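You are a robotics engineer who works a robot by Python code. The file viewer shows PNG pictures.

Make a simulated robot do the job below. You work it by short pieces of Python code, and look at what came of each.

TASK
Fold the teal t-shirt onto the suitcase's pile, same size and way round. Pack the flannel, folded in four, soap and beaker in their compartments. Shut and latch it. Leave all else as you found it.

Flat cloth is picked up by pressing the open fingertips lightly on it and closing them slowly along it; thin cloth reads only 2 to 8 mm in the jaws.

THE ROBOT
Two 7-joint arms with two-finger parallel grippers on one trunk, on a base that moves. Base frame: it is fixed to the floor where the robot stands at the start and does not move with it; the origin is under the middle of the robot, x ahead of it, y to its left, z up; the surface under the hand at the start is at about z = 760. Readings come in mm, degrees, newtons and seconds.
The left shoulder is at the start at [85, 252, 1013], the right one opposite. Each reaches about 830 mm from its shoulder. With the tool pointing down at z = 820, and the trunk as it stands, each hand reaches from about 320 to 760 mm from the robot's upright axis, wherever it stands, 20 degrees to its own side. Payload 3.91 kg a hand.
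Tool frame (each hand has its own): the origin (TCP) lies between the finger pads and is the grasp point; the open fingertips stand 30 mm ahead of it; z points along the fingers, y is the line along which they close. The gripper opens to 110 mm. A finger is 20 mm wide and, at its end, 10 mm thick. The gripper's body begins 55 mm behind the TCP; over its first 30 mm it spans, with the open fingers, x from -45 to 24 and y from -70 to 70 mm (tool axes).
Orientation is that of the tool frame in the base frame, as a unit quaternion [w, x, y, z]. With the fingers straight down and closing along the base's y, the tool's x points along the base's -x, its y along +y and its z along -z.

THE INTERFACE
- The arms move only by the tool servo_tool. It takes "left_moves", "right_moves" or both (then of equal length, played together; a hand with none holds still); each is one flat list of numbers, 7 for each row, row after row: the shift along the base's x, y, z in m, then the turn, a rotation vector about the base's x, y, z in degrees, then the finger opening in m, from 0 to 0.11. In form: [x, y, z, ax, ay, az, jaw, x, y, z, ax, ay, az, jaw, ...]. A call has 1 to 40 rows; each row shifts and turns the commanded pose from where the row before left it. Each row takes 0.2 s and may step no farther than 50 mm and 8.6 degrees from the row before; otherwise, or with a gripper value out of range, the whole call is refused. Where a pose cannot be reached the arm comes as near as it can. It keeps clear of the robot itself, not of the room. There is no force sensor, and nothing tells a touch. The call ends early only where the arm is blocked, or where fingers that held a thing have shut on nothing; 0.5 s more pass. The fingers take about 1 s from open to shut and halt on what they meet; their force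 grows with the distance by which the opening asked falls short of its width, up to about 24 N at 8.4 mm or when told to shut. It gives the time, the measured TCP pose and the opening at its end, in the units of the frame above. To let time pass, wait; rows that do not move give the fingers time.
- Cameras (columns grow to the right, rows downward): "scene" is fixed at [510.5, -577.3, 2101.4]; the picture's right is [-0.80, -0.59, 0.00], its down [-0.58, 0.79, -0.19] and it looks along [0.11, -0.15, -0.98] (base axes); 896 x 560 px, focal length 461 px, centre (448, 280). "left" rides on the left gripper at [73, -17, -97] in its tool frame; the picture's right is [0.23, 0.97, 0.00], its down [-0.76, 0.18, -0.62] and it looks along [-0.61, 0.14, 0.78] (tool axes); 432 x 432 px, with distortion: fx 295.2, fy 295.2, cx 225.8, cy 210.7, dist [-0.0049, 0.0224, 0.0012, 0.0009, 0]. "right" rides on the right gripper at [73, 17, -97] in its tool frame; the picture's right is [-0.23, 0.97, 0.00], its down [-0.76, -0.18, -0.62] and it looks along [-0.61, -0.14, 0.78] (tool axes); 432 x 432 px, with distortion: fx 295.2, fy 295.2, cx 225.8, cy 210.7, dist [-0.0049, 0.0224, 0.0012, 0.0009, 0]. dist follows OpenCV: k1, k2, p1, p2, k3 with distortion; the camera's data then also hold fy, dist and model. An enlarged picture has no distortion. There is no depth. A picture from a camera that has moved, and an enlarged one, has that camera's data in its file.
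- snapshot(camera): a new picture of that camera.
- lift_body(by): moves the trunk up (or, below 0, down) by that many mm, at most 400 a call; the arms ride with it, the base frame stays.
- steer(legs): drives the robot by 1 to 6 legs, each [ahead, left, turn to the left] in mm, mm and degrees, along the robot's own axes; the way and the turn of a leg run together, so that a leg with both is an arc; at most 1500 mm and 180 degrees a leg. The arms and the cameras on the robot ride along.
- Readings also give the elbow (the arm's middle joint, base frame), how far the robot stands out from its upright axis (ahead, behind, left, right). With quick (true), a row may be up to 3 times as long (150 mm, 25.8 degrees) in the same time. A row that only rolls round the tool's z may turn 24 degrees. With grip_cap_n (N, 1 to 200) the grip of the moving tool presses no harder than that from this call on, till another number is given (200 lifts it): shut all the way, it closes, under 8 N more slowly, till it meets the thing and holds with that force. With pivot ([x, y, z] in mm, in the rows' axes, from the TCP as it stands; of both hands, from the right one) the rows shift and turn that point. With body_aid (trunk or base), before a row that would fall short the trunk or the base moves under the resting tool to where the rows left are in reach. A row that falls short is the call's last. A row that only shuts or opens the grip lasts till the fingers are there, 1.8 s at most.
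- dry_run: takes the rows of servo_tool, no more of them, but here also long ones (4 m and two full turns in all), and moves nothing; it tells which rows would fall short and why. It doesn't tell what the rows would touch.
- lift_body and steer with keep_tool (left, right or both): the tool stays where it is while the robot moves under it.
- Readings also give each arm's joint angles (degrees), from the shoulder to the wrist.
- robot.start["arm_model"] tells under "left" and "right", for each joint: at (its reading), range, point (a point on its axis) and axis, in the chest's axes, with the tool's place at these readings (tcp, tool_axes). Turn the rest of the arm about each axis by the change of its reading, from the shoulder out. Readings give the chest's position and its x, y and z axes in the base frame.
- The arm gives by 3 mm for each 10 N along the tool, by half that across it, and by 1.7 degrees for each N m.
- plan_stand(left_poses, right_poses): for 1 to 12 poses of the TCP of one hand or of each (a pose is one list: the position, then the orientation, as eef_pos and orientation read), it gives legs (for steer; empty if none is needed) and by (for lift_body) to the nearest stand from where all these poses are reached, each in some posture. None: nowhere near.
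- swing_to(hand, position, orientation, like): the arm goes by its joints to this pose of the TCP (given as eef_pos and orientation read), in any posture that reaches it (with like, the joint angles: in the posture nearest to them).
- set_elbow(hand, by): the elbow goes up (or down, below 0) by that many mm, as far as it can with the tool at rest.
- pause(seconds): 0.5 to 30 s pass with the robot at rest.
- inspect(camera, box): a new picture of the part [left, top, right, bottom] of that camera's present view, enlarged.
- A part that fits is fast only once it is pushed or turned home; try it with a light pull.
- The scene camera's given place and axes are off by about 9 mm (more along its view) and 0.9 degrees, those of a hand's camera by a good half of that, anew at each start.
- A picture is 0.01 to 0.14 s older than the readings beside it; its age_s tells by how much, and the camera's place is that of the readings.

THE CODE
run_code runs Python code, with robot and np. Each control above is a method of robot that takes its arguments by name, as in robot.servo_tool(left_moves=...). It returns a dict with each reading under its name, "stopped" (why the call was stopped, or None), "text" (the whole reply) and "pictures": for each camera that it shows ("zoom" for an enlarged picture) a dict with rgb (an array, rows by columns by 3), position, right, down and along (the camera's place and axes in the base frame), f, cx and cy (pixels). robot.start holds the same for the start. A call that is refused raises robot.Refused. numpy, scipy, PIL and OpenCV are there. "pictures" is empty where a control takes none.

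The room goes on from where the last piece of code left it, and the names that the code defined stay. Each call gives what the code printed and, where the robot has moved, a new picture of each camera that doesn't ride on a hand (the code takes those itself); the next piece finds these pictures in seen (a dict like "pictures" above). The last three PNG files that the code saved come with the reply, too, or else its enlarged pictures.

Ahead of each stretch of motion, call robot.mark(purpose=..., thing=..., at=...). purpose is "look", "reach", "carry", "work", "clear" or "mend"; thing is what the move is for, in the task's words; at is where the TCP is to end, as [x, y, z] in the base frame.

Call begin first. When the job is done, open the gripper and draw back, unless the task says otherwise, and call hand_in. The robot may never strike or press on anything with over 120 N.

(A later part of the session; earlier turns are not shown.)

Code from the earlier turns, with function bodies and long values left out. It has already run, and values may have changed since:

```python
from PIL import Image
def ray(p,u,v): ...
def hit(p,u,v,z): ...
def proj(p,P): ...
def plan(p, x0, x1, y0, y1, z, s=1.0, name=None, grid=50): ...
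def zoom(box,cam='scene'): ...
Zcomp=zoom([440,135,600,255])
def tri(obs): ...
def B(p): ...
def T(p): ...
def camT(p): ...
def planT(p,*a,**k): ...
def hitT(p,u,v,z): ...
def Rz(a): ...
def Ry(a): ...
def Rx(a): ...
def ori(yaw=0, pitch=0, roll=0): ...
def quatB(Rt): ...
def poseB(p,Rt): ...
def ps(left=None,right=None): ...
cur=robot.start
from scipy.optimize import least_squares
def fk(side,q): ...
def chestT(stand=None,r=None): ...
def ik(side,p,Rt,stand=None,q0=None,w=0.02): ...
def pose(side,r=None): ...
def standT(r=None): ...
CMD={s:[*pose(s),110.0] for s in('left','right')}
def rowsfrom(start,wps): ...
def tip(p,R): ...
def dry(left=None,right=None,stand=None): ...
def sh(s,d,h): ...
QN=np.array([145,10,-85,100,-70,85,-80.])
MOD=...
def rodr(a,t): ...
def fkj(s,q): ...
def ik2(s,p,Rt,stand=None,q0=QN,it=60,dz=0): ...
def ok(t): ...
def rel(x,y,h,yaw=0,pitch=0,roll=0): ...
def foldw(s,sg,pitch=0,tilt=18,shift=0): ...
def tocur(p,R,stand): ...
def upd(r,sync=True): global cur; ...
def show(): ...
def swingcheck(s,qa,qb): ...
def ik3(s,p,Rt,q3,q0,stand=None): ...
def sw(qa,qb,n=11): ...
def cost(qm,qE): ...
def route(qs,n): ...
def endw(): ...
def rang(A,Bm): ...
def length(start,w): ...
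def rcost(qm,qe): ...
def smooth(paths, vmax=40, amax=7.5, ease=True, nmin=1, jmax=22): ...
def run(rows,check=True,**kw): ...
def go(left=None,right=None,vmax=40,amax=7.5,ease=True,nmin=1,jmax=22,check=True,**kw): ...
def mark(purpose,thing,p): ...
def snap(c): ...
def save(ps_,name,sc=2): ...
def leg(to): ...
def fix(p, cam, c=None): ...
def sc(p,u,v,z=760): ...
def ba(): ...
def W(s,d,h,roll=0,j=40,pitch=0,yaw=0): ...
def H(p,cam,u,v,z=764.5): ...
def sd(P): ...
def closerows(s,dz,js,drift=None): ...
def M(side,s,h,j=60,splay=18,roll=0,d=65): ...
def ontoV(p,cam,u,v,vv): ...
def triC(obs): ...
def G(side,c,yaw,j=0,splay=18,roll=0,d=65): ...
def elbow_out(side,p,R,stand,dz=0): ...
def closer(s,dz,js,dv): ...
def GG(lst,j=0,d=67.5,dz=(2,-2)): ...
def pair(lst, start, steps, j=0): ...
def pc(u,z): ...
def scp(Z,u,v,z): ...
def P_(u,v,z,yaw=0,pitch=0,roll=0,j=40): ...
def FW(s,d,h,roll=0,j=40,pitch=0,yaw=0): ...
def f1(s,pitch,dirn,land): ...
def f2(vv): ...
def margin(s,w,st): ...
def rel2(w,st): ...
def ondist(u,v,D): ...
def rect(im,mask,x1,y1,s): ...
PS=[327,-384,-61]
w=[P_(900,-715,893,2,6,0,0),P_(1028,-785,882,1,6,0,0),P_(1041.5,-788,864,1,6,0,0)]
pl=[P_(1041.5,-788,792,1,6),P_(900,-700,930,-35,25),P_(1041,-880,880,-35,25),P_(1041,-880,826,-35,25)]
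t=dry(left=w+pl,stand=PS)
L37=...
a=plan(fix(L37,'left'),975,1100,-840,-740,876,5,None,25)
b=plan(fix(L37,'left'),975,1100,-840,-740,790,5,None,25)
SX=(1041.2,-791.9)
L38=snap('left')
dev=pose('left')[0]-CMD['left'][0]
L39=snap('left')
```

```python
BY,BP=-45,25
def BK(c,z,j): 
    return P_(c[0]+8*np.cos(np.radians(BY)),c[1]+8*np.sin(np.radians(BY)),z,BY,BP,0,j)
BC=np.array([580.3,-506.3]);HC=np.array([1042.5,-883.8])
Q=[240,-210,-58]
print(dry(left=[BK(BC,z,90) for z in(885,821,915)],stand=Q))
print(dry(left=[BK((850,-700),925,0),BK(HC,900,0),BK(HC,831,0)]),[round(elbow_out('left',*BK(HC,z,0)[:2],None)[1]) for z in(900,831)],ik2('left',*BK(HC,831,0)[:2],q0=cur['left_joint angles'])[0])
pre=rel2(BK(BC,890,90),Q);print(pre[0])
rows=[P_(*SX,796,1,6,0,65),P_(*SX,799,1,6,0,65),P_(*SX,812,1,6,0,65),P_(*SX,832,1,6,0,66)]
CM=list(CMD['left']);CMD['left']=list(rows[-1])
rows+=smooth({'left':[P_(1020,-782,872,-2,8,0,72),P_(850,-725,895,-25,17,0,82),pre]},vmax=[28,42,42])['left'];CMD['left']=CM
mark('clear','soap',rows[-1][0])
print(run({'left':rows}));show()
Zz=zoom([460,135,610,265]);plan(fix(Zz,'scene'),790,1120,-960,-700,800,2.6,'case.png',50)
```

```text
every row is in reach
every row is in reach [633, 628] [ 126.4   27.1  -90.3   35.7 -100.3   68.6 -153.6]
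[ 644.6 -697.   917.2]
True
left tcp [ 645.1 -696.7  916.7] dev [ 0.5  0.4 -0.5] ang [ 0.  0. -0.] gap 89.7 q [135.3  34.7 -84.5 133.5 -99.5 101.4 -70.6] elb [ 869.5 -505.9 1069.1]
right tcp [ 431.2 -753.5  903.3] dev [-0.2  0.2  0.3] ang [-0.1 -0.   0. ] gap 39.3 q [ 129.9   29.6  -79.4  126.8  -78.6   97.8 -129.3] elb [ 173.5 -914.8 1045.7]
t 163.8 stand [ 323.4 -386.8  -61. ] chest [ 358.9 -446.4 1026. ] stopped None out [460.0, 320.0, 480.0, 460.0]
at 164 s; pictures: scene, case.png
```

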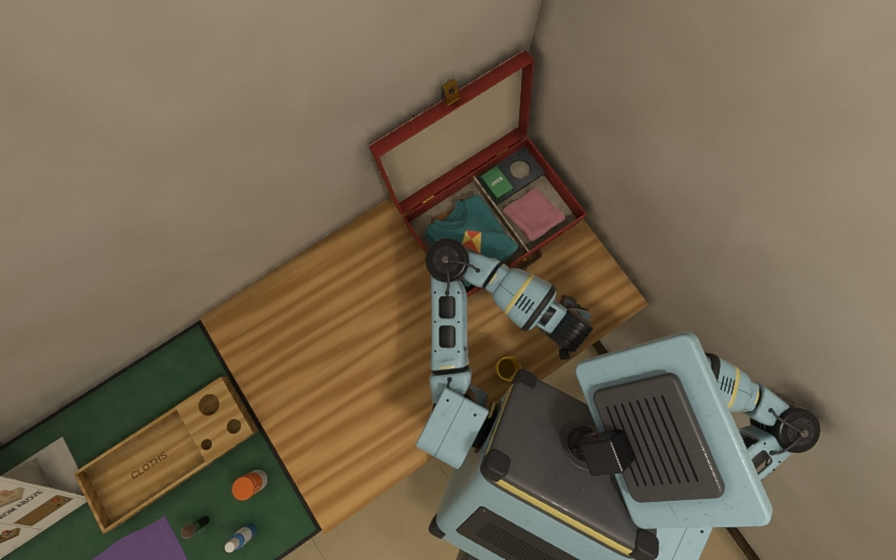

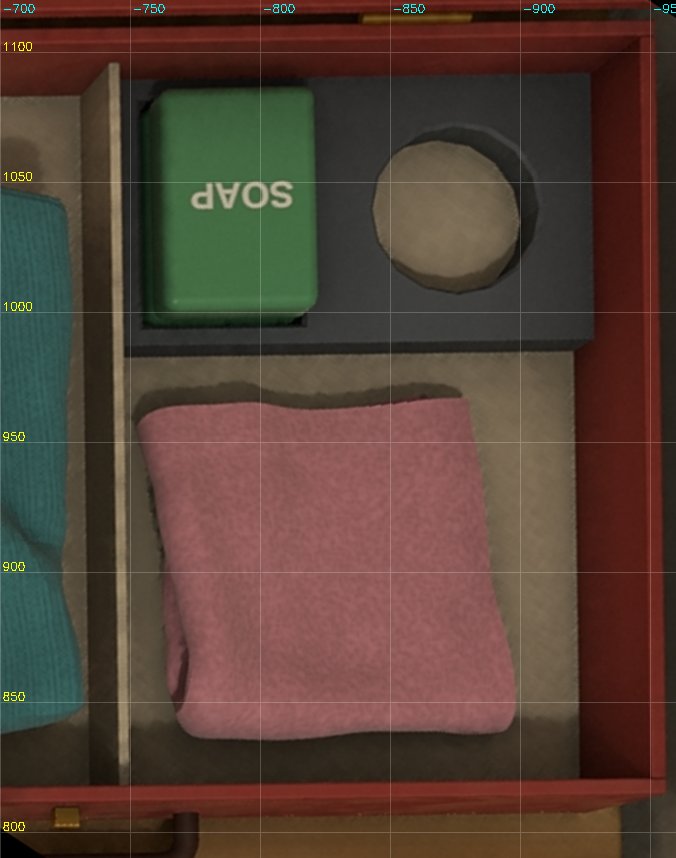

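```python
BP=28;Q=[233,-203,-58]
t=dry(left=[BK(BC,z,90) for z in(885,821,915)],stand=Q);print(t,[round(elbow_out('left',*BK(HC,z,0)[:2],None)[1]) for z in(900,831)])
mark('reach','beaker',BK(BC,890,90)[0])
r=robot.steer(legs=[leg(Q)]);upd(r);show()
L40=snap('left');save([L40],'h.png')
plan(fix(L40,'left'),520,640,-570,-440,843,5,'case.png',25);
```

```text
every row is in reach [621, 616]
left tcp [ 569.4 -496.2  917.4] dev [0. 0. 0.] ang [0. 0. 0.] gap 89.7 q [135.3  34.8 -84.4 133.5 -99.3 101.3 -70.6] elb [ 785.2 -294.2 1069.1]
right tcp [ 359.3 -563.6  903.7] dev [0. 0. 0.] ang [0. 0. 0.] gap 39.3 q [ 129.9   29.6  -79.4  126.8  -78.6   97.8 -129.3] elb [ 109.2 -739.  1046.1]
t 165.7 stand [ 236.  -202.8  -57.8] chest [ 270.5 -260.9 1025.8] stopped None out [460.0, 320.0, 480.0, 460.0]
at 166 s; pictures: scene, h.png, case.png
```

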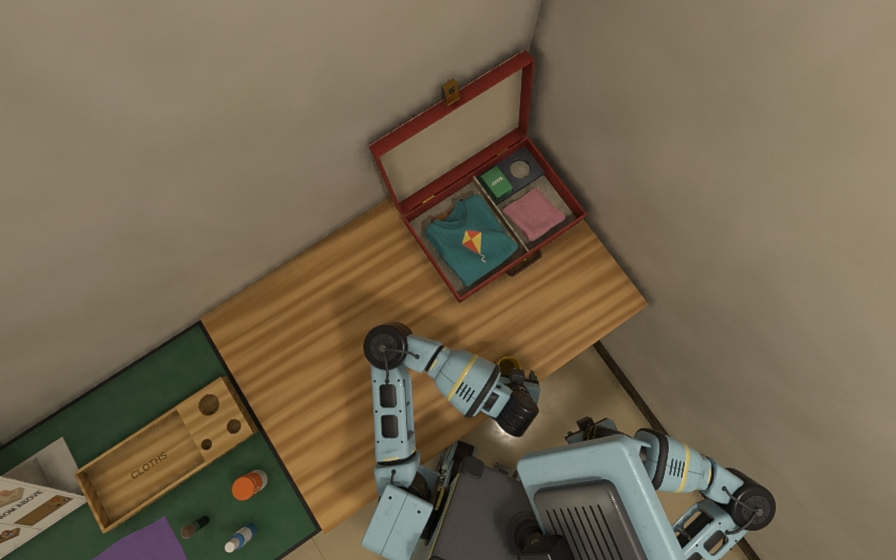

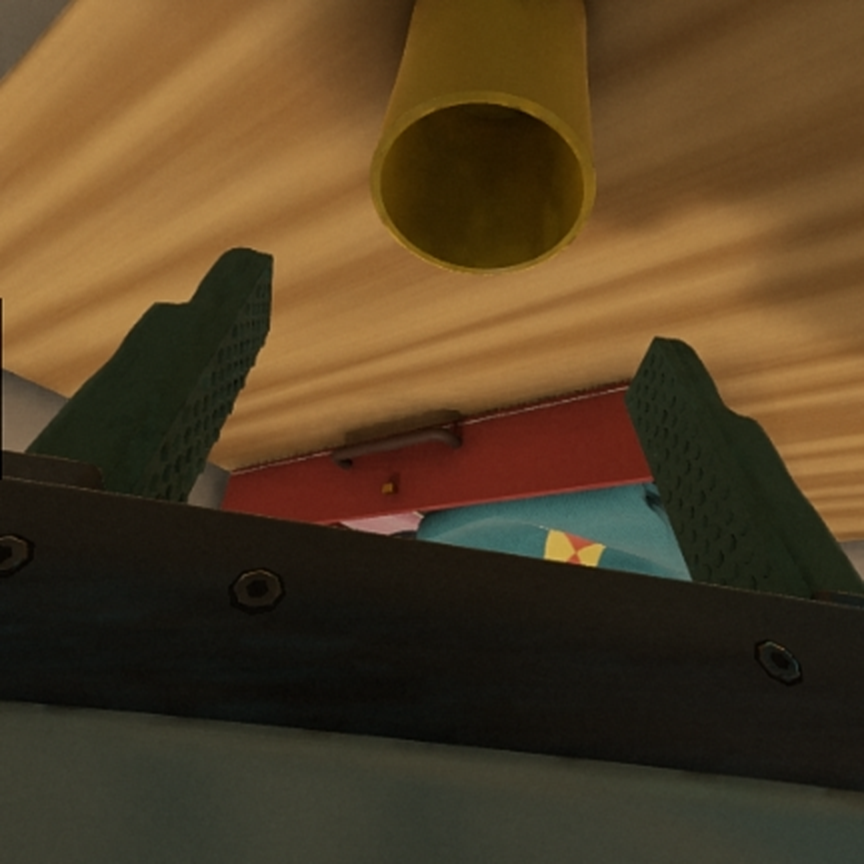

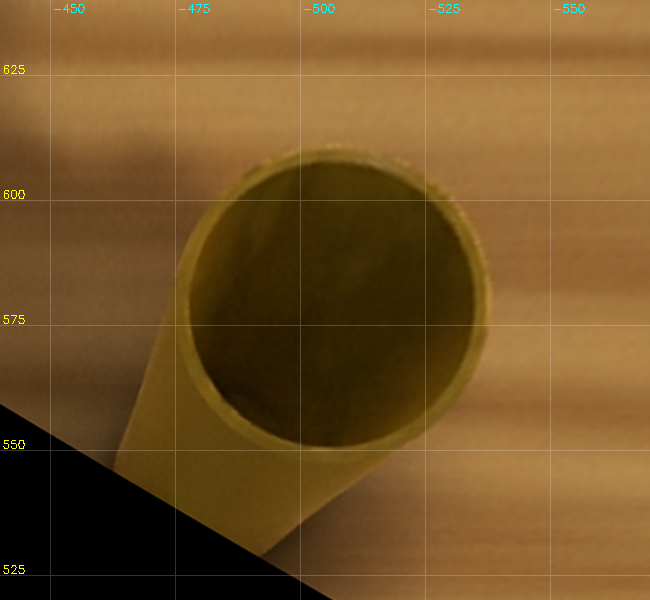

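```python
BC=np.array([579.8,-506.6])
mark('reach','beaker',BK(BC,821,0)[0])
print(go(left=[BK(BC,850,86),BK(BC,821,82)],vmax=[22,13]))
print(run({'left':[BK(BC,821,0)]}));show()
L41=snap('left')
if 57<cur['left_finger_gap']<68:
    mark('carry','beaker',BK(BC+[20,-25],915,0)[0])
    print(go(left=[BK(BC,845,0),BK(BC+[20,-25],915,0)],vmax=[14,28]));show()
    L42=snap('left');save([L41,L42],'h.png')
```

```text
True
True
left tcp [ 575.4 -502.2  847.3] dev [-0.1  0.1 -0.2] ang [ 0.2 -0.   0.2] gap 62.7 q [ 127.9   34.6  -92.7  135.2 -114.6   98.6  -68. ] elb [ 786.6 -299.  1027.9]
right tcp [ 359.2 -563.4  903.5] dev [-0.2  0.2 -0.2] ang [0. 0. 0.] gap 39.3 q [ 129.9   29.6  -79.4  126.8  -78.6   97.8 -129.3] elb [ 109.2 -739.  1046.1]
t 168.3 stand [ 235.9 -202.4  -57.8] chest [ 270.4 -260.8 1025.7] stopped None out [470.0, 320.0, 480.0, 460.0]
True
left tcp [ 595.5 -527.7  941.7] dev [ 0.  -0.5  0.2] ang [0.3 0.1 0.1] gap 62.7 q [ 137.3   35.1  -84.1  126.7 -101.2  101.2  -78.2] elb [ 784.5 -290.3 1079. ]
right tcp [ 359.2 -563.5  903.5] dev [-0.1  0.1 -0.2] ang [0. 0. 0.] gap 39.3 q [ 129.9   29.6  -79.4  126.8  -78.6   97.8 -129.3] elb [ 109.2 -739.  1046.1]
t 169.9 stand [ 235.9 -202.4  -57.8] chest [ 270.4 -260.8 1025.7] stopped None out [500.0, 320.0, 480.0, 460.0]
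at 170 s; pictures: scene, h.png
```

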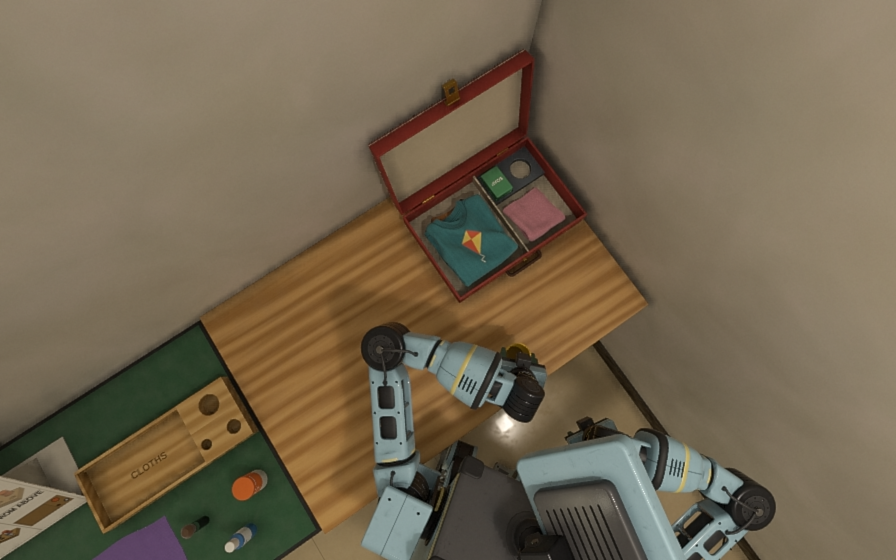

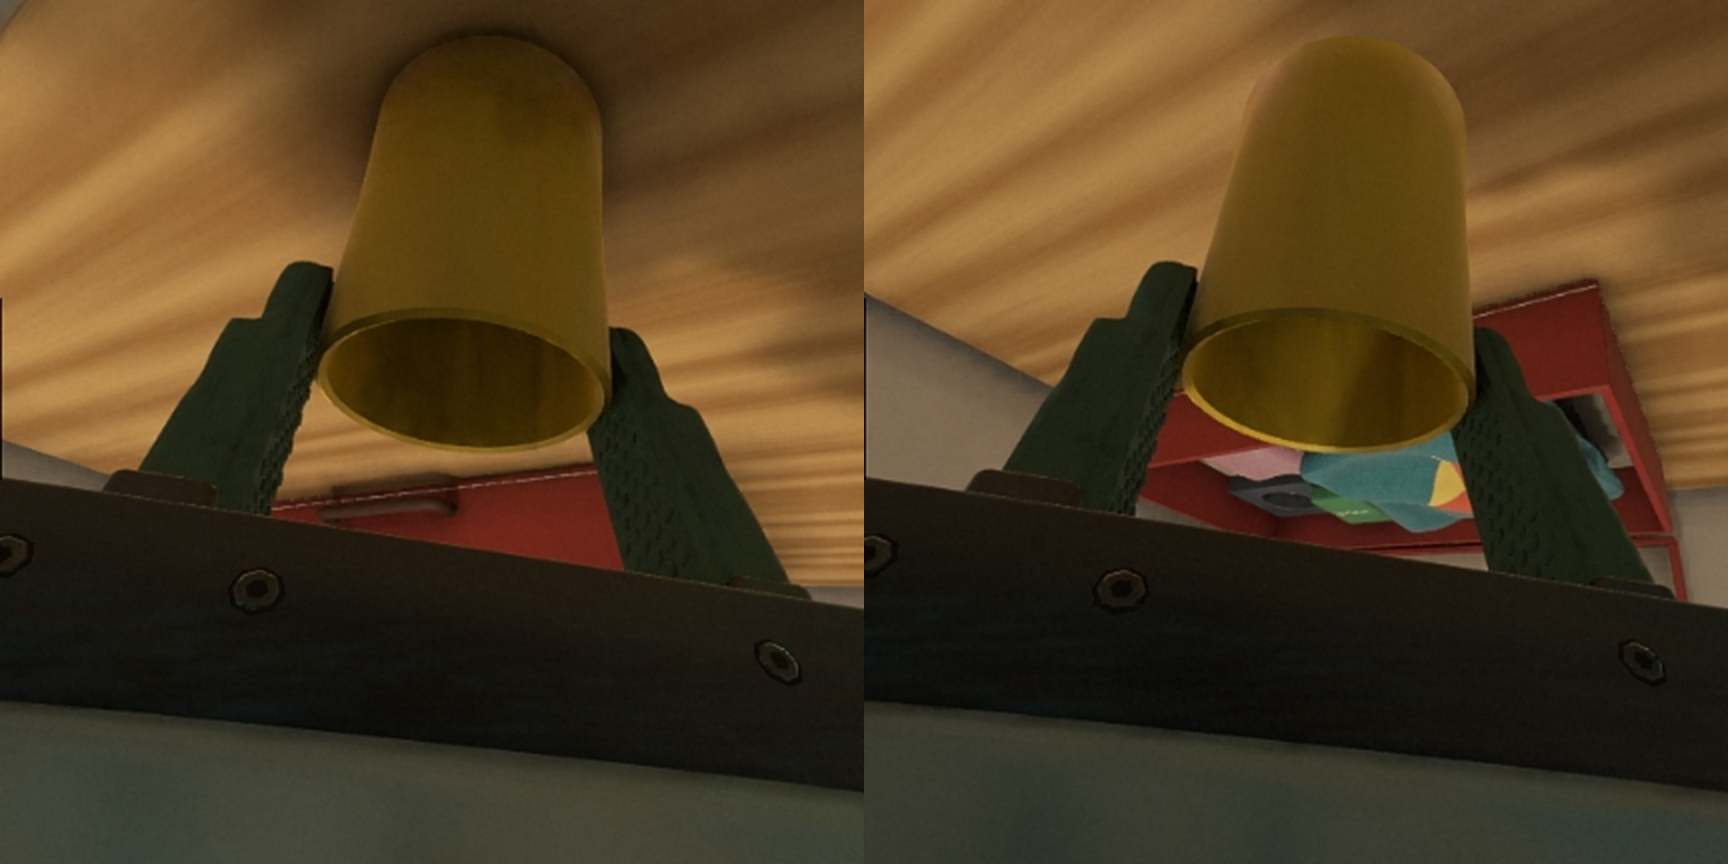

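```python
PS=[323,-384,-61]
mark('carry','beaker',BK(HC,865,0)[0])
r=robot.steer(legs=[leg(PS)]);upd(r);show()
w=[BK((860,-790),918,0),BK(HC+[-14,10],900,0),BK(HC,864,0)]
print(go(left=w,vmax=[38,32,14]));show()
L43=snap('left');save([L43],'h.png')
plan(fix(L43,'left'),970,1120,-950,-740,792,4,'case.png',25);
```

```text
left tcp [ 665.  -728.4  941.5] dev [0. 0. 0.] ang [0. 0. 0.] gap 62.7 q [ 137.3   35.2  -84.1  127.1 -101.6  101.2  -77.9] elb [ 867. -502. 1079.]
right tcp [ 426.9 -751.7  903.2] dev [0. 0. 0.] ang [0. 0. 0.] gap 39.3 q [ 129.9   29.6  -79.4  126.8  -78.6   97.8 -129.3] elb [ 167.4 -912.9 1045.9]
t 171.9 stand [ 322.2 -382.7  -61.2] chest [ 355.2 -444.6 1025.7] stopped None out [500.0, 320.0, 480.0, 460.0]
True
left tcp [1037.9 -879.5  890.9] dev [-0.3  0.   0.4] ang [-0.1 -0.2  0.2] gap 62.7 q [ 127.5   29.9  -85.3   41.4 -106.5   70.7 -150.8] elb [ 852.8 -533.6 1030. ]
right tcp [ 427.  -751.8  903.4] dev [ 0.  -0.1  0.2] ang [0.  0.  0.1] gap 39.3 q [ 130.    29.6  -79.4  126.8  -78.5   97.8 -129.3] elb [ 168.3 -912.5 1045.9]
t 175.3 stand [ 322.5 -383.1  -61.2] chest [ 355.3 -444.8 1025.6] stopped None out [810.0, 320.0, 450.0, 460.0]
at 175 s; pictures: scene, h.png, case.png
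```

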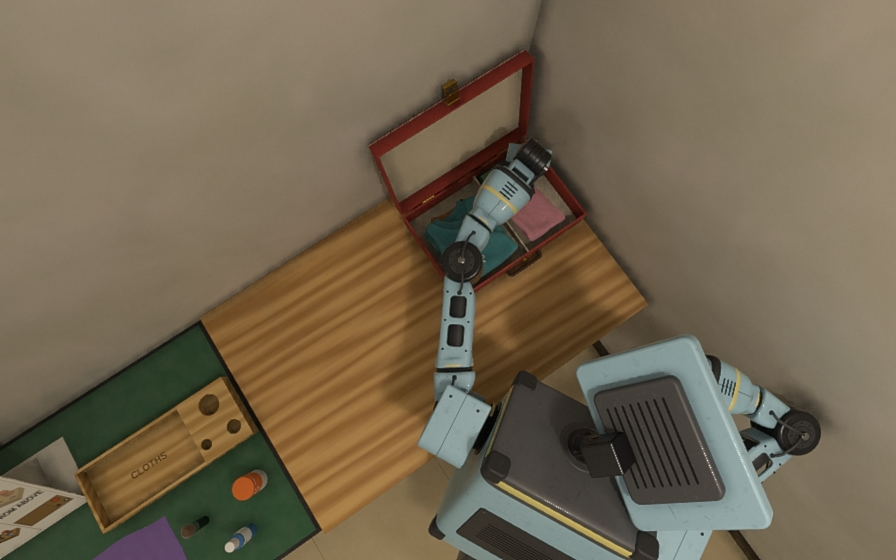

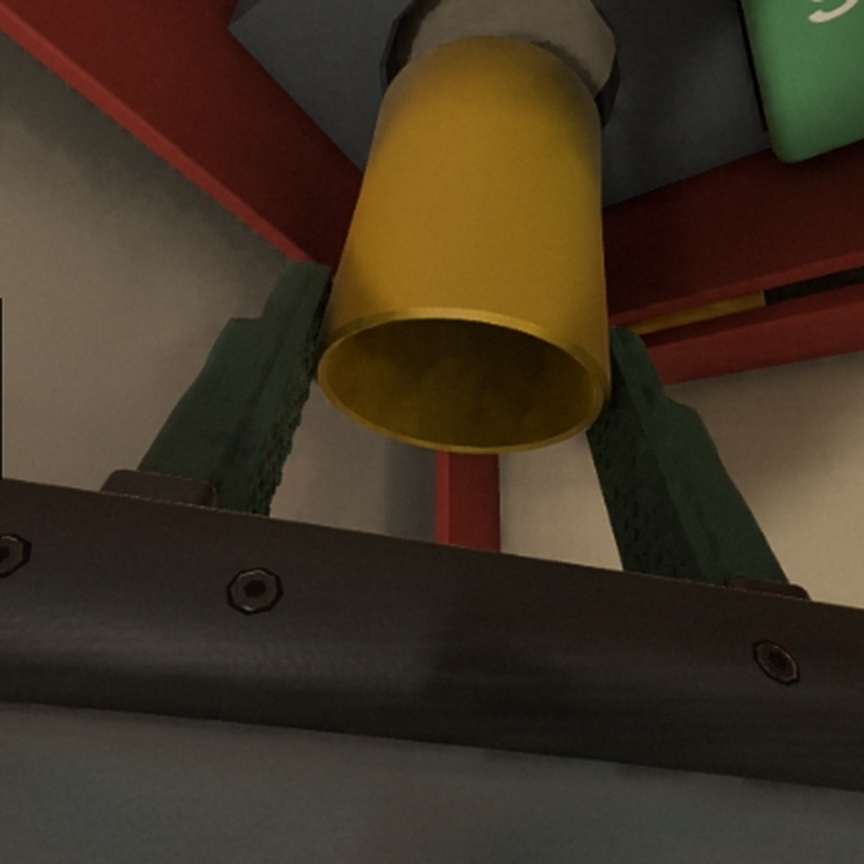

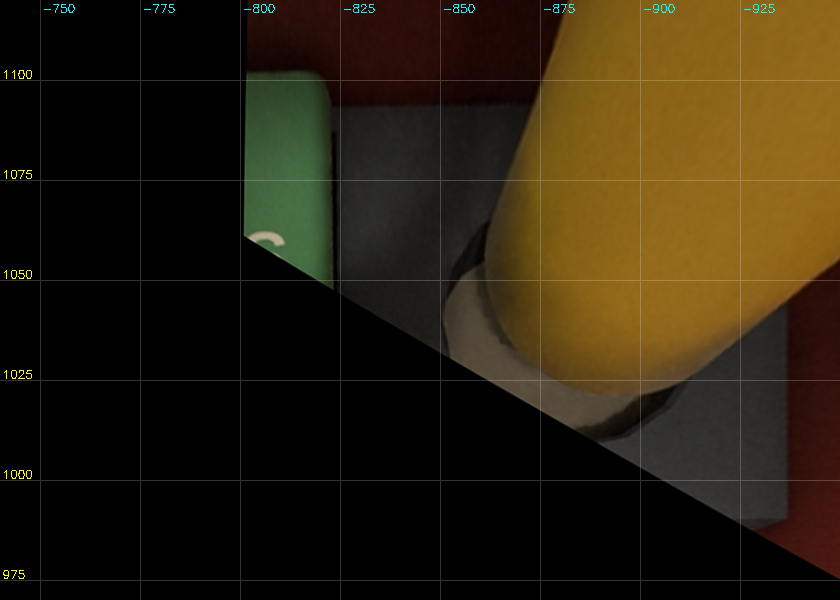

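```python
def circ(P,r=None):
    P=np.array(P)[:,:2]
    s=least_squares(lambda x:np.linalg.norm(P-x[:2],axis=1)-(r or x[2]),[*P.mean(0)+[10,-10],30]);return s.x,np.abs(s.fun).max()
foot=[(392,80),(410,60),(440,43),(480,35),(520,40),(555,55),(580,76),(597,103)]
hole=[(380,75),(384,45),(398,15),(412,0),(595,0),(614,35),(621,75),(615,105),(604,128)]
print('foot on table',circ([H(L41,'left',u/2,v/2,765) for u,v in foot]))
print('foot now',circ([H(L43,'left',u/2,v/2,765+43.6) for u,v in foot]))
for z in(788,792,795):print('hole',z,circ([H(L43,'left',u/2,v/2,z) for u,v in hole]))
```

```text
foot on table (array([ 580.9, -509. ,   30.6]), np.float64(0.1124806596398642))
foot now (array([1043.6, -886.4,   30.6]), np.float64(0.10115388750174148))
hole 788 (array([1043.4, -884.7,   33.5]), np.float64(0.5421031566296008))
hole 792 (array([1040.9, -883. ,   32.7]), np.float64(0.5280329044132586))
hole 795 (array([1039.1, -881.7,   32. ]), np.float64(0.5174802151229159))
at 175 s; pictures: none, as the robot has not moved
```

```python
HC2=HC+[-2.6,2.1]
mark('carry','beaker',BK(HC2,830,0)[0])
print(go(left=[BK(HC2,855,0),BK(HC2,845,0)],vmax=[6,5]));show()
L44=snap('left')
dev=pose('left')[0]-CMD['left'][0]
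if abs(dev[2])<1.5:
    print(go(left=[BK(HC2,829.5,0)],vmax=5));show()
L45=snap('left');save([L44,L45],'h.png')
```

```text
True
left tcp [1035.4 -877.1  871.6] dev [-0.2  0.3  0.1] ang [ 0.1 -0.1  0.2] gap 62.7 q [ 125.8   31.3  -85.7   44.2 -107.1   69.3 -148.8] elb [ 857.2 -527.7 1020.9]
right tcp [ 427.  -751.9  903.4] dev [ 0.1 -0.2  0.2] ang [0. 0. 0.] gap 39.3 q [ 130.    29.6  -79.4  126.8  -78.5   97.8 -129.3] elb [ 168.3 -912.5 1045.9]
t 176.6 stand [ 322.5 -383.1  -61.2] chest [ 355.2 -444.7 1025.6] stopped None out [810.0, 320.0, 460.0, 460.0]
True
left tcp [1035.9 -877.3  857.4] dev [0.3 0.1 1.4] ang [-0.1 -0.2  0.2] gap 62.7 q [ 124.5   31.2  -85.9   44.1 -107.4   67.9 -148.5] elb [ 857.3 -527.8 1014. ]
right tcp [ 426.9 -751.7  903.5] dev [0.  0.  0.3] ang [0.  0.  0.1] gap 39.3 q [ 130.    29.6  -79.4  126.8  -78.5   97.8 -129.3] elb [ 168.3 -912.5 1045.9]
t 177.8 stand [ 322.5 -383.1  -61.2] chest [ 355.2 -444.6 1025.7] stopped None out [810.0, 320.0, 460.0, 460.0]
at 178 s; pictures: scene, h.png
```

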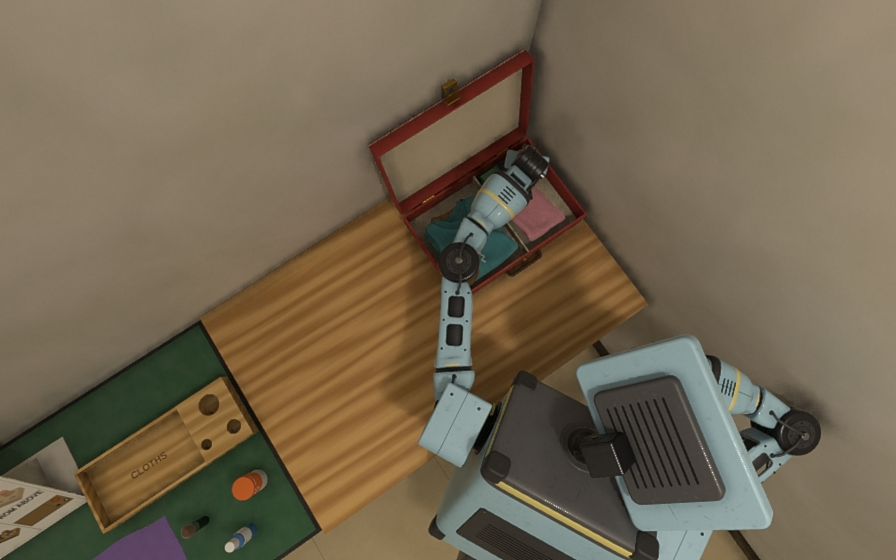

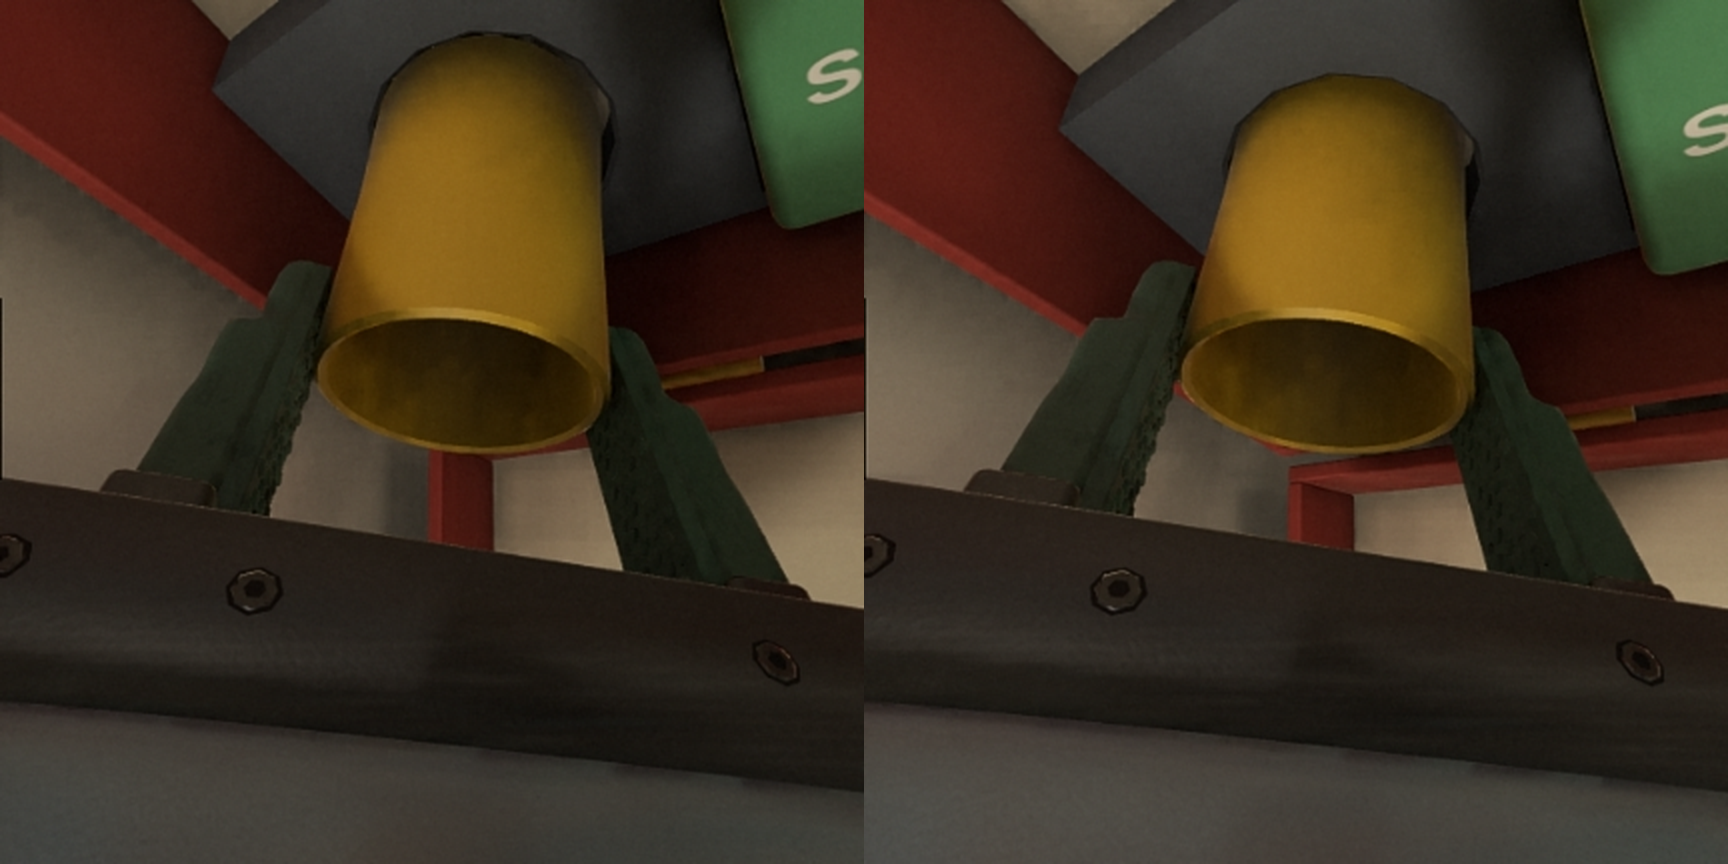

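```python
HU,HZ,LV,LR=1097.,833.,-600.,288.
CY=1.1
def Rl(p,sg=1):
    p=np.radians(p);z=np.array([np.sin(p),0,-np.cos(p)]);x=np.array([0,1.*sg,0]);return Rz(CY)@np.stack([x,np.cross(z,x),z],1)
def lidpt(al,r,d):
    a=np.radians(al);e1=np.array([-np.cos(a),0,np.sin(a)]);e2=np.array([np.sin(a),0,np.cos(a)])
    return np.array([HU,LV,HZ])+Rz(CY)@(r*e1+d*e2)
def pinch(al,d,j,sg=1):
    R=Rl(180-al,sg);return (tip(lidpt(al,LR,d),R),R,j)
def fork(al,p,j,ins,sg=1):
    R=Rl(p,sg);up=R[:,1]*sg
    return (tip(lidpt(al,LR-3,0)+ins*R[:,2]+up*j/2,R),R,j)
for sg in(1,-1):
    app=[BK(HC2+[-8,8],872,73),(tip([1020,-740,1000],Rl(40,sg)),Rl(40,sg),60),pinch(104,-65,50,sg)]
    seq=[pinch(104,20,50,sg),pinch(88,20,0,sg),pinch(70,20,0,sg),fork(55,105,60,28,sg),fork(30,95,60,25,sg),fork(2.5,88,60,10,sg),fork(2.5,88,60,-25,sg)]
    print(sg,dry(left=app+seq))
    q=np.array(cur['left_joint angles'])
    for p,R,j in app+seq:
        q,e,mg,pts=ik2('left',p,R,q0=q,it=30);print('  ',p,q.round(),round(e),round(mg),pts[3].round())
```

```text
1 left hand would fall short: row 2, 3, 4, 5, 6, 7, 8, 9, 10 (row 2: joint 7 at its end (1 is at the shoulder); short by 13.0 mm and 4.0 degrees; another posture of the arm reaches the last pose; with body_aid the robot looks for a place from which the rows are in reach)
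   [1027.6 -869.4  898.5] [ 129.   34.  -87.   49. -106.   72. -147.] 0 25 [ 865. -516. 1036.]
   [1000.7 -740.4 1023. ] [ 160.   42. -118.   81. -105.   94. -172.] 25 0 [ 872. -435. 1152.]
   [1074.5 -600.4 1135.4] [ 170.   65. -125.  105. -145.   99. -172.] 66 0 [ 900. -308. 1119.]
   [1157.  -598.8 1114.9] [ 170.   63. -134.   91. -145.   83. -172.] 69 0 [ 900. -314. 1119.]
   [1077.  -600.4 1120.5] [ 170.   66. -132.  110. -164.   99. -172.] 34 0 [ 902. -300. 1109.]
   [ 989.1 -602.1 1100.2] [ 170.   57. -147.  126. -164.  115. -162.] 115 0 [ 895. -343. 1136.]
   [ 923.9 -603.3 1094.9] [ 170.   51. -141.  134. -162.  115. -159.] 113 0 [ 884. -371. 1157.]
   [ 842.6 -604.9 1005. ] [ 170.   19. -147.  139. -115.  115. -110.] 86 0 [ 784. -504. 1223.]
   [ 793.4 -605.8  876.1] [ 155.    6. -147.  135. -104.  115.  -87.] 39 0 [ 745. -592. 1157.]
   [ 758.4 -606.5  877.3] [ 155.   -1. -147.  135.  -96.  115.  -83.] 10 0 [ 707. -611. 1160.]
-1 left hand would fall short: row 5, 6, 7, 8, 9, 10 (row 5: joint 1, 5 at its end (1 is at the shoulder); short by 4.0 mm and 1.0 degrees; another posture of the arm reaches the last pose; with body_aid the robot looks for a place from which the rows are in reach)
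   [1027.6 -869.4  898.5] [ 129.   34.  -87.   49. -106.   72. -147.] 0 25 [ 865. -516. 1036.]
   [1000.7 -740.4 1023. ] [ 145.   45.  -94.   81. -119.  105.   -1.] 0 10 [ 889. -442. 1099.]
   [1074.5 -600.4 1135.4] [ 152.   68.  -95.  104. -154.  104.  -15.] 0 10 [ 910. -312. 1082.]
   [1157.  -598.8 1114.9] [ 149.   68.  -97.   91. -156.   89.  -16.] 0 8 [ 912. -313. 1073.]
   [1077.  -600.4 1120.5] [ 163.   69. -118.  110. -164.  100.   -3.] 25 0 [ 906. -297. 1091.]
   [ 989.1 -602.1 1100.2] [ 170.   57. -147.  126. -164.  115.   18.] 115 0 [ 895. -343. 1136.]
   [ 923.9 -603.3 1094.9] [ 170.   51. -140.  134. -163.  115.   20.] 109 0 [ 885. -368. 1156.]
   [ 842.6 -604.9 1005. ] [ 170.   19. -147.  139. -115.  115.   70.] 86 0 [ 784. -504. 1223.]
   [ 793.4 -605.8  876.1] [ 155.    6. -147.  135. -104.  115.   93.] 39 0 [ 745. -592. 1157.]
   [ 758.4 -606.5  877.3] [ 155.   -1. -147.  135.  -96.  115.   97.] 10 0 [ 707. -611. 1160.]
at 178 s; pictures: scene
```

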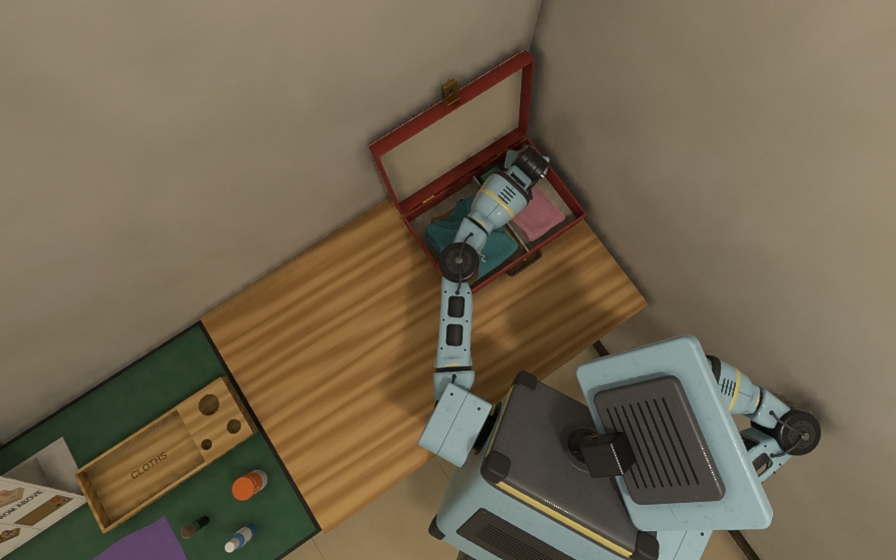

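```python
show()
print(HU,HZ,LV,LR,CY,HC2)
p=snap('scene'); save([p],'h.png')
```

```text
left tcp [1035.9 -877.3  857.4] dev [0.3 0.1 1.4] ang [-0.1 -0.2  0.2] gap 62.7 q [ 124.5   31.2  -85.9   44.1 -107.4   67.9 -148.5] elb [ 857.3 -527.8 1014. ]
right tcp [ 426.9 -751.7  903.5] dev [0.  0.  0.3] ang [0.  0.  0.1] gap 39.3 q [ 130.    29.6  -79.4  126.8  -78.5   97.8 -129.3] elb [ 168.3 -912.5 1045.9]
t 177.8 stand [ 322.5 -383.1  -61.2] chest [ 355.2 -444.6 1025.7] stopped None out [810.0, 320.0, 460.0, 460.0]
1097.0 833.0 -600.0 288.0 1.1 [1039.9 -881.7]
at 178 s; pictures: h.png
```

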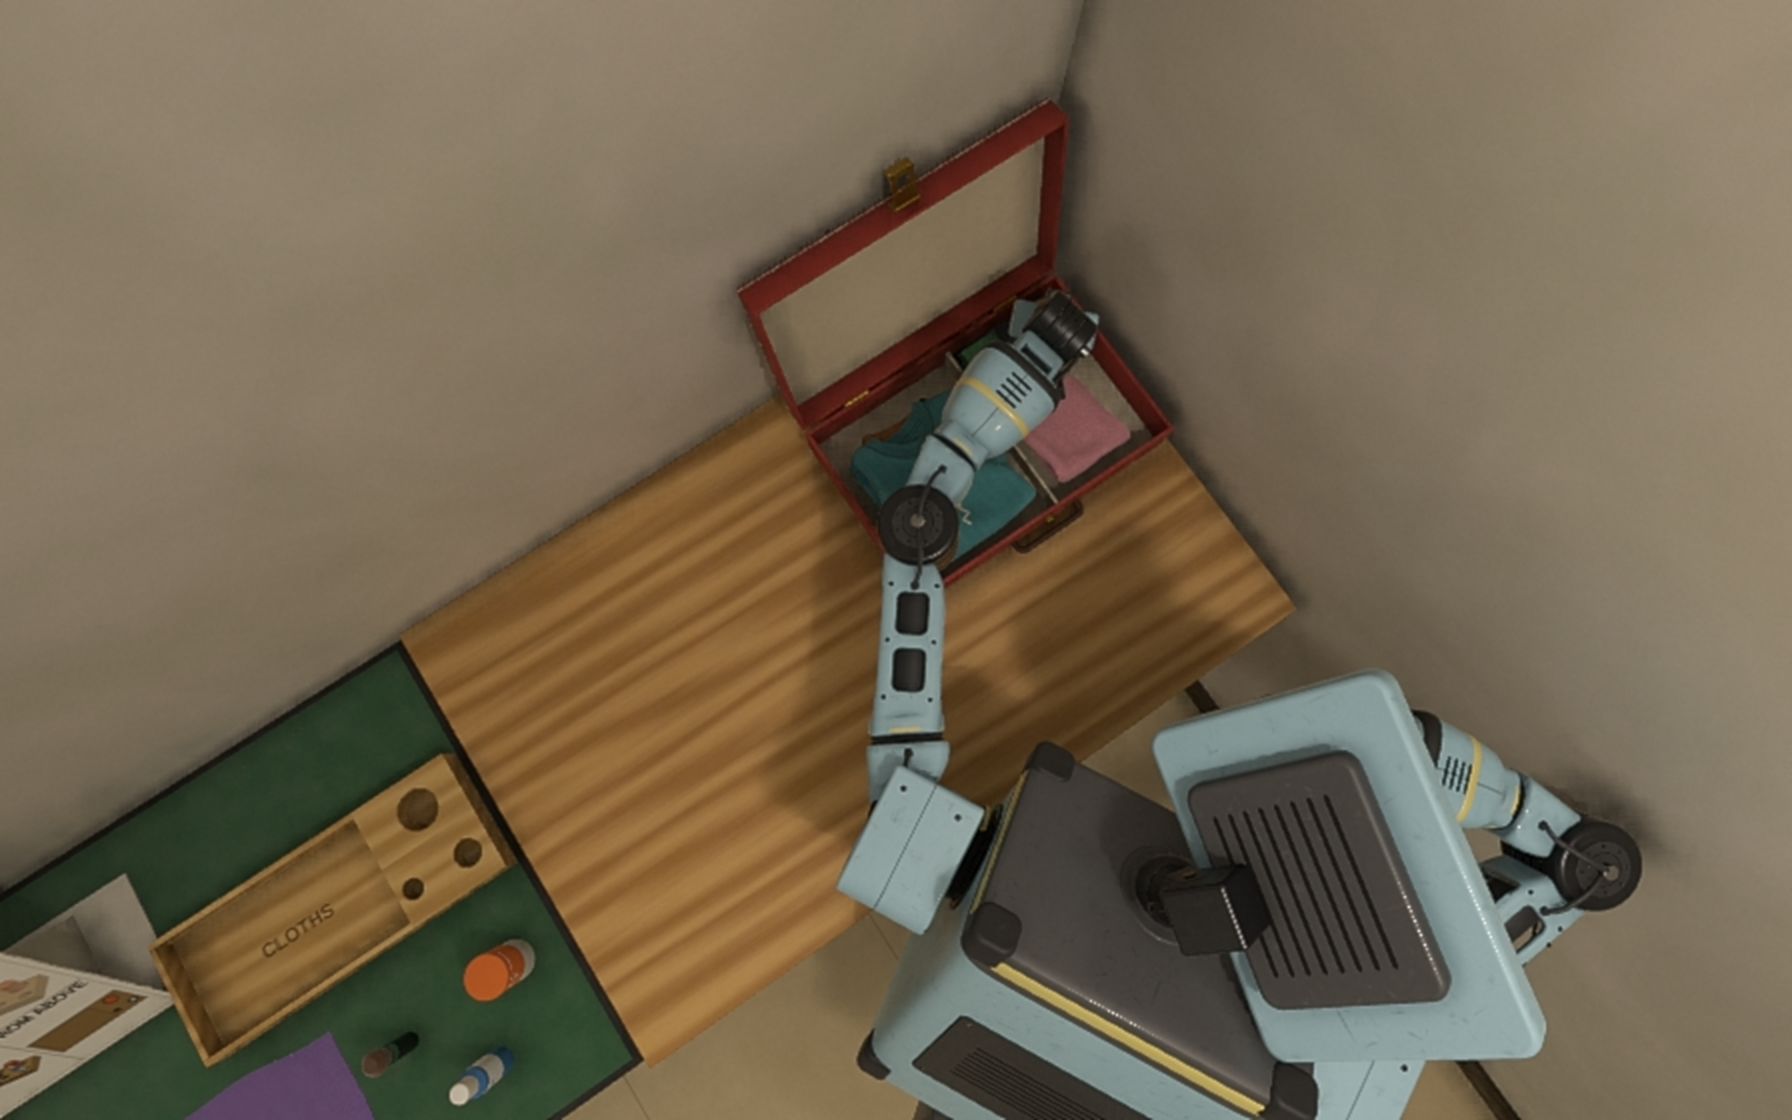

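```python
print(MOD['left']['rg'].T)
def Rq(p,psi,sg):
    # pitch p from down in the u-z plane, then turned about the closing axis toward -v by psi
    p=np.radians(p);z0=np.array([np.sin(p),0,-np.cos(p)]);up=np.array([np.cos(p),0,np.sin(p)])
    z=z0*np.cos(np.radians(psi))+np.array([0,-1.,0])*np.sin(np.radians(psi))
    y=up*sg; x=np.cross(y,z)
    return Rz(CY)@np.stack([x,y,z],1)
def lp(al,r,d,lv):
    a=np.radians(al);e1=np.array([-np.cos(a),0,np.sin(a)]);e2=np.array([np.sin(a),0,np.cos(a)])
    return np.array([HU,-718,HZ])+Rz(CY)@(r*e1+d*e2+np.array([0,lv+718,0]))
def pin2(al,d,j,lv,psi,sg):
    R=Rq(180-al,psi,sg);return (tip(lp(al,LR,d,lv),R),R,j)
def fork2(al,p,j,ins,lv,psi,sg):
    R=Rq(p,psi,sg);up=R[:,1]*sg
    return (tip(lp(al,LR-3,0,lv)+ins*R[:,2]+up*j/2,R),R,j)
print(np.round(Rq(90,0,1)-Rl(90,1),3).max(), np.round(Rq(90,30,-1),2))
def lidpath(lv,psi0,psi1,p1,sg,lv1=None):
    lv1=lv if lv1 is None else lv1
    w=[pin2(104,-60,40,lv,psi0,sg),pin2(104,20,40,lv,psi0,sg),pin2(88,20,6,lv,psi0,sg),pin2(72,20,6,lv,psi0,sg)]
    for al in (60,45,30,15,2):
        f=(72-al)/70
        w.append(fork2(al,100+(p1-100)*f,64,22,lv+(lv1-lv)*f,psi0+(psi1-psi0)*f,sg))
    w.append(fork2(2,p1,64,-20,lv1,psi1,sg))
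    return w
import itertools,time
t0=time.time();res=[]
stands=[(322.5,-383.1,-61.2),(274,-295,-61),(236,-203,-58),(280,-200,-58),(320,-200,-58),(250,-330,-45),(200,-330,-45),(300,-300,-30),(250,-340,-25),(320,-120,-60)]
for st in stands:
    for lv,psi,sg,p1 in itertools.product((-545,-620),(25,45),(1,-1),(60,80)):
        w=lidpath(lv,psi,psi,p1,sg)
        res.append((margin('left',w,st),st,lv,psi,sg,p1))
    if time.time()-t0>50: break
res.sort(key=lambda r:-r[0])
for r in res[:30]: print(r)
print(len(res),time.time()-t0)
```

```text
[[ -66.  -23. -147.    2. -164. -115. -172.]
 [ 170.  147.  147.  144.  164.  115.  172.]]
0.0 [[-0.5 -0.   0.9]
 [-0.9 -0.  -0.5]
 [ 0.  -1.  -0. ]]
(-4, (320, -120, -60), -620, 25, -1, 60)
(-4, (320, -120, -60), -620, 25, -1, 80)
(-11, (200, -330, -45), -545, 45, -1, 60)
(-19, (320, -200, -58), -620, 25, -1, 60)
(-19, (320, -200, -58), -620, 25, -1, 80)
(-20, (320, -120, -60), -545, 25, -1, 60)
(-20, (320, -120, -60), -545, 25, -1, 80)
(-23, (320, -120, -60), -545, 25, 1, 60)
(-23, (320, -120, -60), -545, 25, 1, 80)
(-25, (320, -200, -58), -620, 25, 1, 60)
(-25, (320, -200, -58), -620, 25, 1, 80)
(-27, (250, -340, -25), -545, 45, -1, 60)
(-28, (200, -330, -45), -620, 45, -1, 60)
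(-29, (280, -200, -58), -620, 25, -1, 60)
(-29, (280, -200, -58), -620, 25, -1, 80)
(-35, (300, -300, -30), -545, 25, -1, 60)
(-35, (300, -300, -30), -545, 25, -1, 80)
(-46, (250, -330, -45), -545, 45, -1, 60)
(-53, (250, -330, -45), -620, 45, -1, 60)
(-63, (300, -300, -30), -545, 25, 1, 60)
(-63, (300, -300, -30), -545, 25, 1, 80)
(-64, (250, -330, -45), -620, 25, -1, 60)
(-64, (250, -330, -45), -620, 25, -1, 80)
(-64, (300, -300, -30), -545, 45, -1, 60)
(-70, (200, -330, -45), -545, 45, -1, 80)
(-77, (300, -300, -30), -545, 45, -1, 80)
(-82, (280, -200, -58), -545, 25, 1, 60)
(-82, (280, -200, -58), -545, 25, 1, 80)
(-82, (320, -200, -58), -545, 25, 1, 60)
(-82, (320, -200, -58), -545, 25, 1, 80)
160 6.199557304382324
at 178 s; pictures: none, as the robot has not moved
```

```python
def trace(s,w,st,q0=QN,dz=0,it=40):
    q=np.array(q0,float)
    for p,R,j in w:
        q,e,mg,pts=ik2(s,p,R,st,q0=q,it=it,dz=dz)
        el,D=elbow_out(s,p,R,st if st is not None else standT(),dz)
        print(np.round(p).astype(int),np.round(q).astype(int),'e',round(e),'mg',round(mg),'D',round(D),'elb',np.round(pts[3]).astype(int))
print(QN)
for st,lv,psi,sg,p1 in [((320,-120,-60),-620,25,-1,60),((236,-203,-58),-545,45,-1,70),((236,-203,-58),-545,45,1,70),((200,-330,-45),-545,45,-1,60)]:
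    print(st,lv,psi,sg,p1);trace('left',lidpath(lv,psi,psi,p1,sg),st)
```

```text
[145.  10. -85. 100. -70.  85. -80.]
(320, -120, -60) -620 25 -1 60
[1080 -608 1134] [ 147   32 -103   57 -145   63  -11] e 0 mg 19 D 591 elb [ 851 -233 1119]
[1158 -606 1114] [ 143   26 -107   32 -136   45  -20] e 0 mg 12 D 632 elb [ 833 -268 1101]
[1078 -608 1121] [ 152   31 -125   64 -156   61    8] e 0 mg 8 D 574 elb [ 847 -228 1135]
[ 999 -609 1105] [ 158   24 -143   80 -164   77   24] e 4 mg 0 D 530 elb [ 819 -246 1166]
[ 944 -620 1111] [ 155   26 -123   83 -155   82   12] e 0 mg 9 D 519 elb [ 826 -244 1157]
[ 889 -621 1067] [ 152   24 -118   89 -149   90   17] e 0 mg 15 D 499 elb [ 820 -260 1146]
[ 849 -621 1008] [ 149   21 -117   92 -143   93   24] e 0 mg 21 D 488 elb [ 813 -277 1130]
[ 825 -622  939] [ 144   20 -117   93 -140   92   33] e 0 mg 23 D 484 elb [ 811 -292 1104]
[ 820 -622  874] [ 138   20 -117   92 -139   88   38] e 0 mg 25 D 488 elb [ 816 -297 1073]
[ 787 -605  893] [ 141   19 -117   98 -136   93   41] e 0 mg 22 D 464 elb [ 809 -298 1092]
(236, -203, -58) -545 45 -1 70
[1084 -524 1132] [ 132   63  -73   76 -132   41  -44] e 0 mg 32 D 542 elb [ 827 -137 1044]
[1162 -523 1113] [ 130   55  -70   51 -116   31  -68] e 0 mg 31 D 604 elb [ 824 -183 1044]
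[1082 -524 1121] [ 114   64  -56   81 -154   35  -43] e 0 mg 10 D 526 elb [ 828 -132  999]
[1003 -526 1107] [  78   31    6  100 -164   44  -92] e 17 mg 0 D 458 elb [ 756 -234  828]
[ 943 -542 1111] [  90   53  -26  109 -164   60  -46] e 36 mg 0 D 421 elb [ 812 -164  915]
[ 887 -543 1067] [ 107   64  -58  119 -164   68  -18] e 40 mg 0 D 376 elb [ 826 -127  978]
[ 846 -544 1008] [ 126   65  -88  126 -164   74    2] e 49 mg 0 D 346 elb [ 828 -127 1016]
[ 821 -545  939] [ 140   61 -115  128 -164   77   23] e 65 mg 0 D 336 elb [ 826 -147 1048]
[ 814 -545  875] [ 142   56 -129  127 -164   76   37] e 85 mg 0 D 345 elb [ 824 -171 1055]
[ 786 -516  885] [ 144   58 -130  136 -164   83   37] e 85 mg 0 D 303 elb [ 825 -157 1057]
(236, -203, -58) -545 45 1 70
[1084 -524 1132] [ 170   52 -147   77 -132   20 -172] e 111 mg 0 D 542 elb [ 800 -151 1149]
[1162 -523 1113] [ 170   44 -147   55 -161   -3 -140] e 160 mg 0 D 604 elb [ 784 -190 1174]
[1082 -524 1121] [ 167   62 -134   81 -164   26 -172] e 32 mg 0 D 526 elb [ 811 -114 1117]
[1003 -526 1107] [ 157   69 -121  103 -164   46 -172] e 158 mg 0 D 458 elb [ 818  -90 1077]
[ 943 -542 1111] [ 170   63 -131  109 -164   53 -172] e 47 mg 0 D 421 elb [ 809 -103 1119]
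[ 887 -543 1067] [ 161   64 -123  119 -164   64 -172] e 29 mg 0 D 376 elb [ 815 -111 1100]
[ 846 -544 1008] [ 155   62 -123  126 -164   72 -163] e 38 mg 0 D 346 elb [ 819 -131 1089]
[ 821 -545  939] [ 150   58 -128  128 -164   76 -151] e 59 mg 0 D 336 elb [ 821 -155 1079]
[ 814 -545  875] [ 145   55 -133  127 -164   76 -140] e 82 mg 0 D 345 elb [ 822 -177 1067]
[ 786 -516  885] [ 147   57 -133  136 -164   82 -141] e 83 mg 0 D 303 elb [ 823 -161 1067]
(200, -330, -45) -545 45 -1 60
[1084 -524 1132] [ 131   56  -72   68 -116   35  -62] e 0 mg 39 D 564 elb [ 768 -173 1047]
[1162 -523 1113] [ 131   42  -64   33  -91   32 -102] e 0 mg 13 D 631 elb [ 767 -255 1054]
[1082 -524 1121] [ 119   58  -62   74 -136   24  -58] e 0 mg 28 D 548 elb [ 768 -164 1008]
[1003 -526 1107] [  81   36   -4   96 -152   37  -93] e 0 mg 12 D 474 elb [ 728 -227  850]
[ 944 -542 1111] [  85   40  -12  107 -158   57  -68] e 0 mg 6 D 428 elb [ 740 -219  871]
[ 889 -543 1067] [  83   49  -22  119 -160   64  -46] e 0 mg 4 D 379 elb [ 743 -173  884]
[ 849 -544 1008] [  80   54  -30  126 -162   68  -29] e 0 mg 2 D 344 elb [ 739 -146  887]
[ 825 -545  938] [  72   54  -32  129 -164   68  -21] e 3 mg 0 D 330 elb [ 725 -132  864]
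[ 820 -545  873] [  60   48  -25  127 -164   65  -23] e 11 mg 0 D 339 elb [ 693 -131  814]
[ 794 -515  888] [  54   47  -17  136 -164   70  -26] e 2 mg 0 D 298 elb [ 677 -115  803]
at 178 s; pictures: none, as the robot has not moved
```

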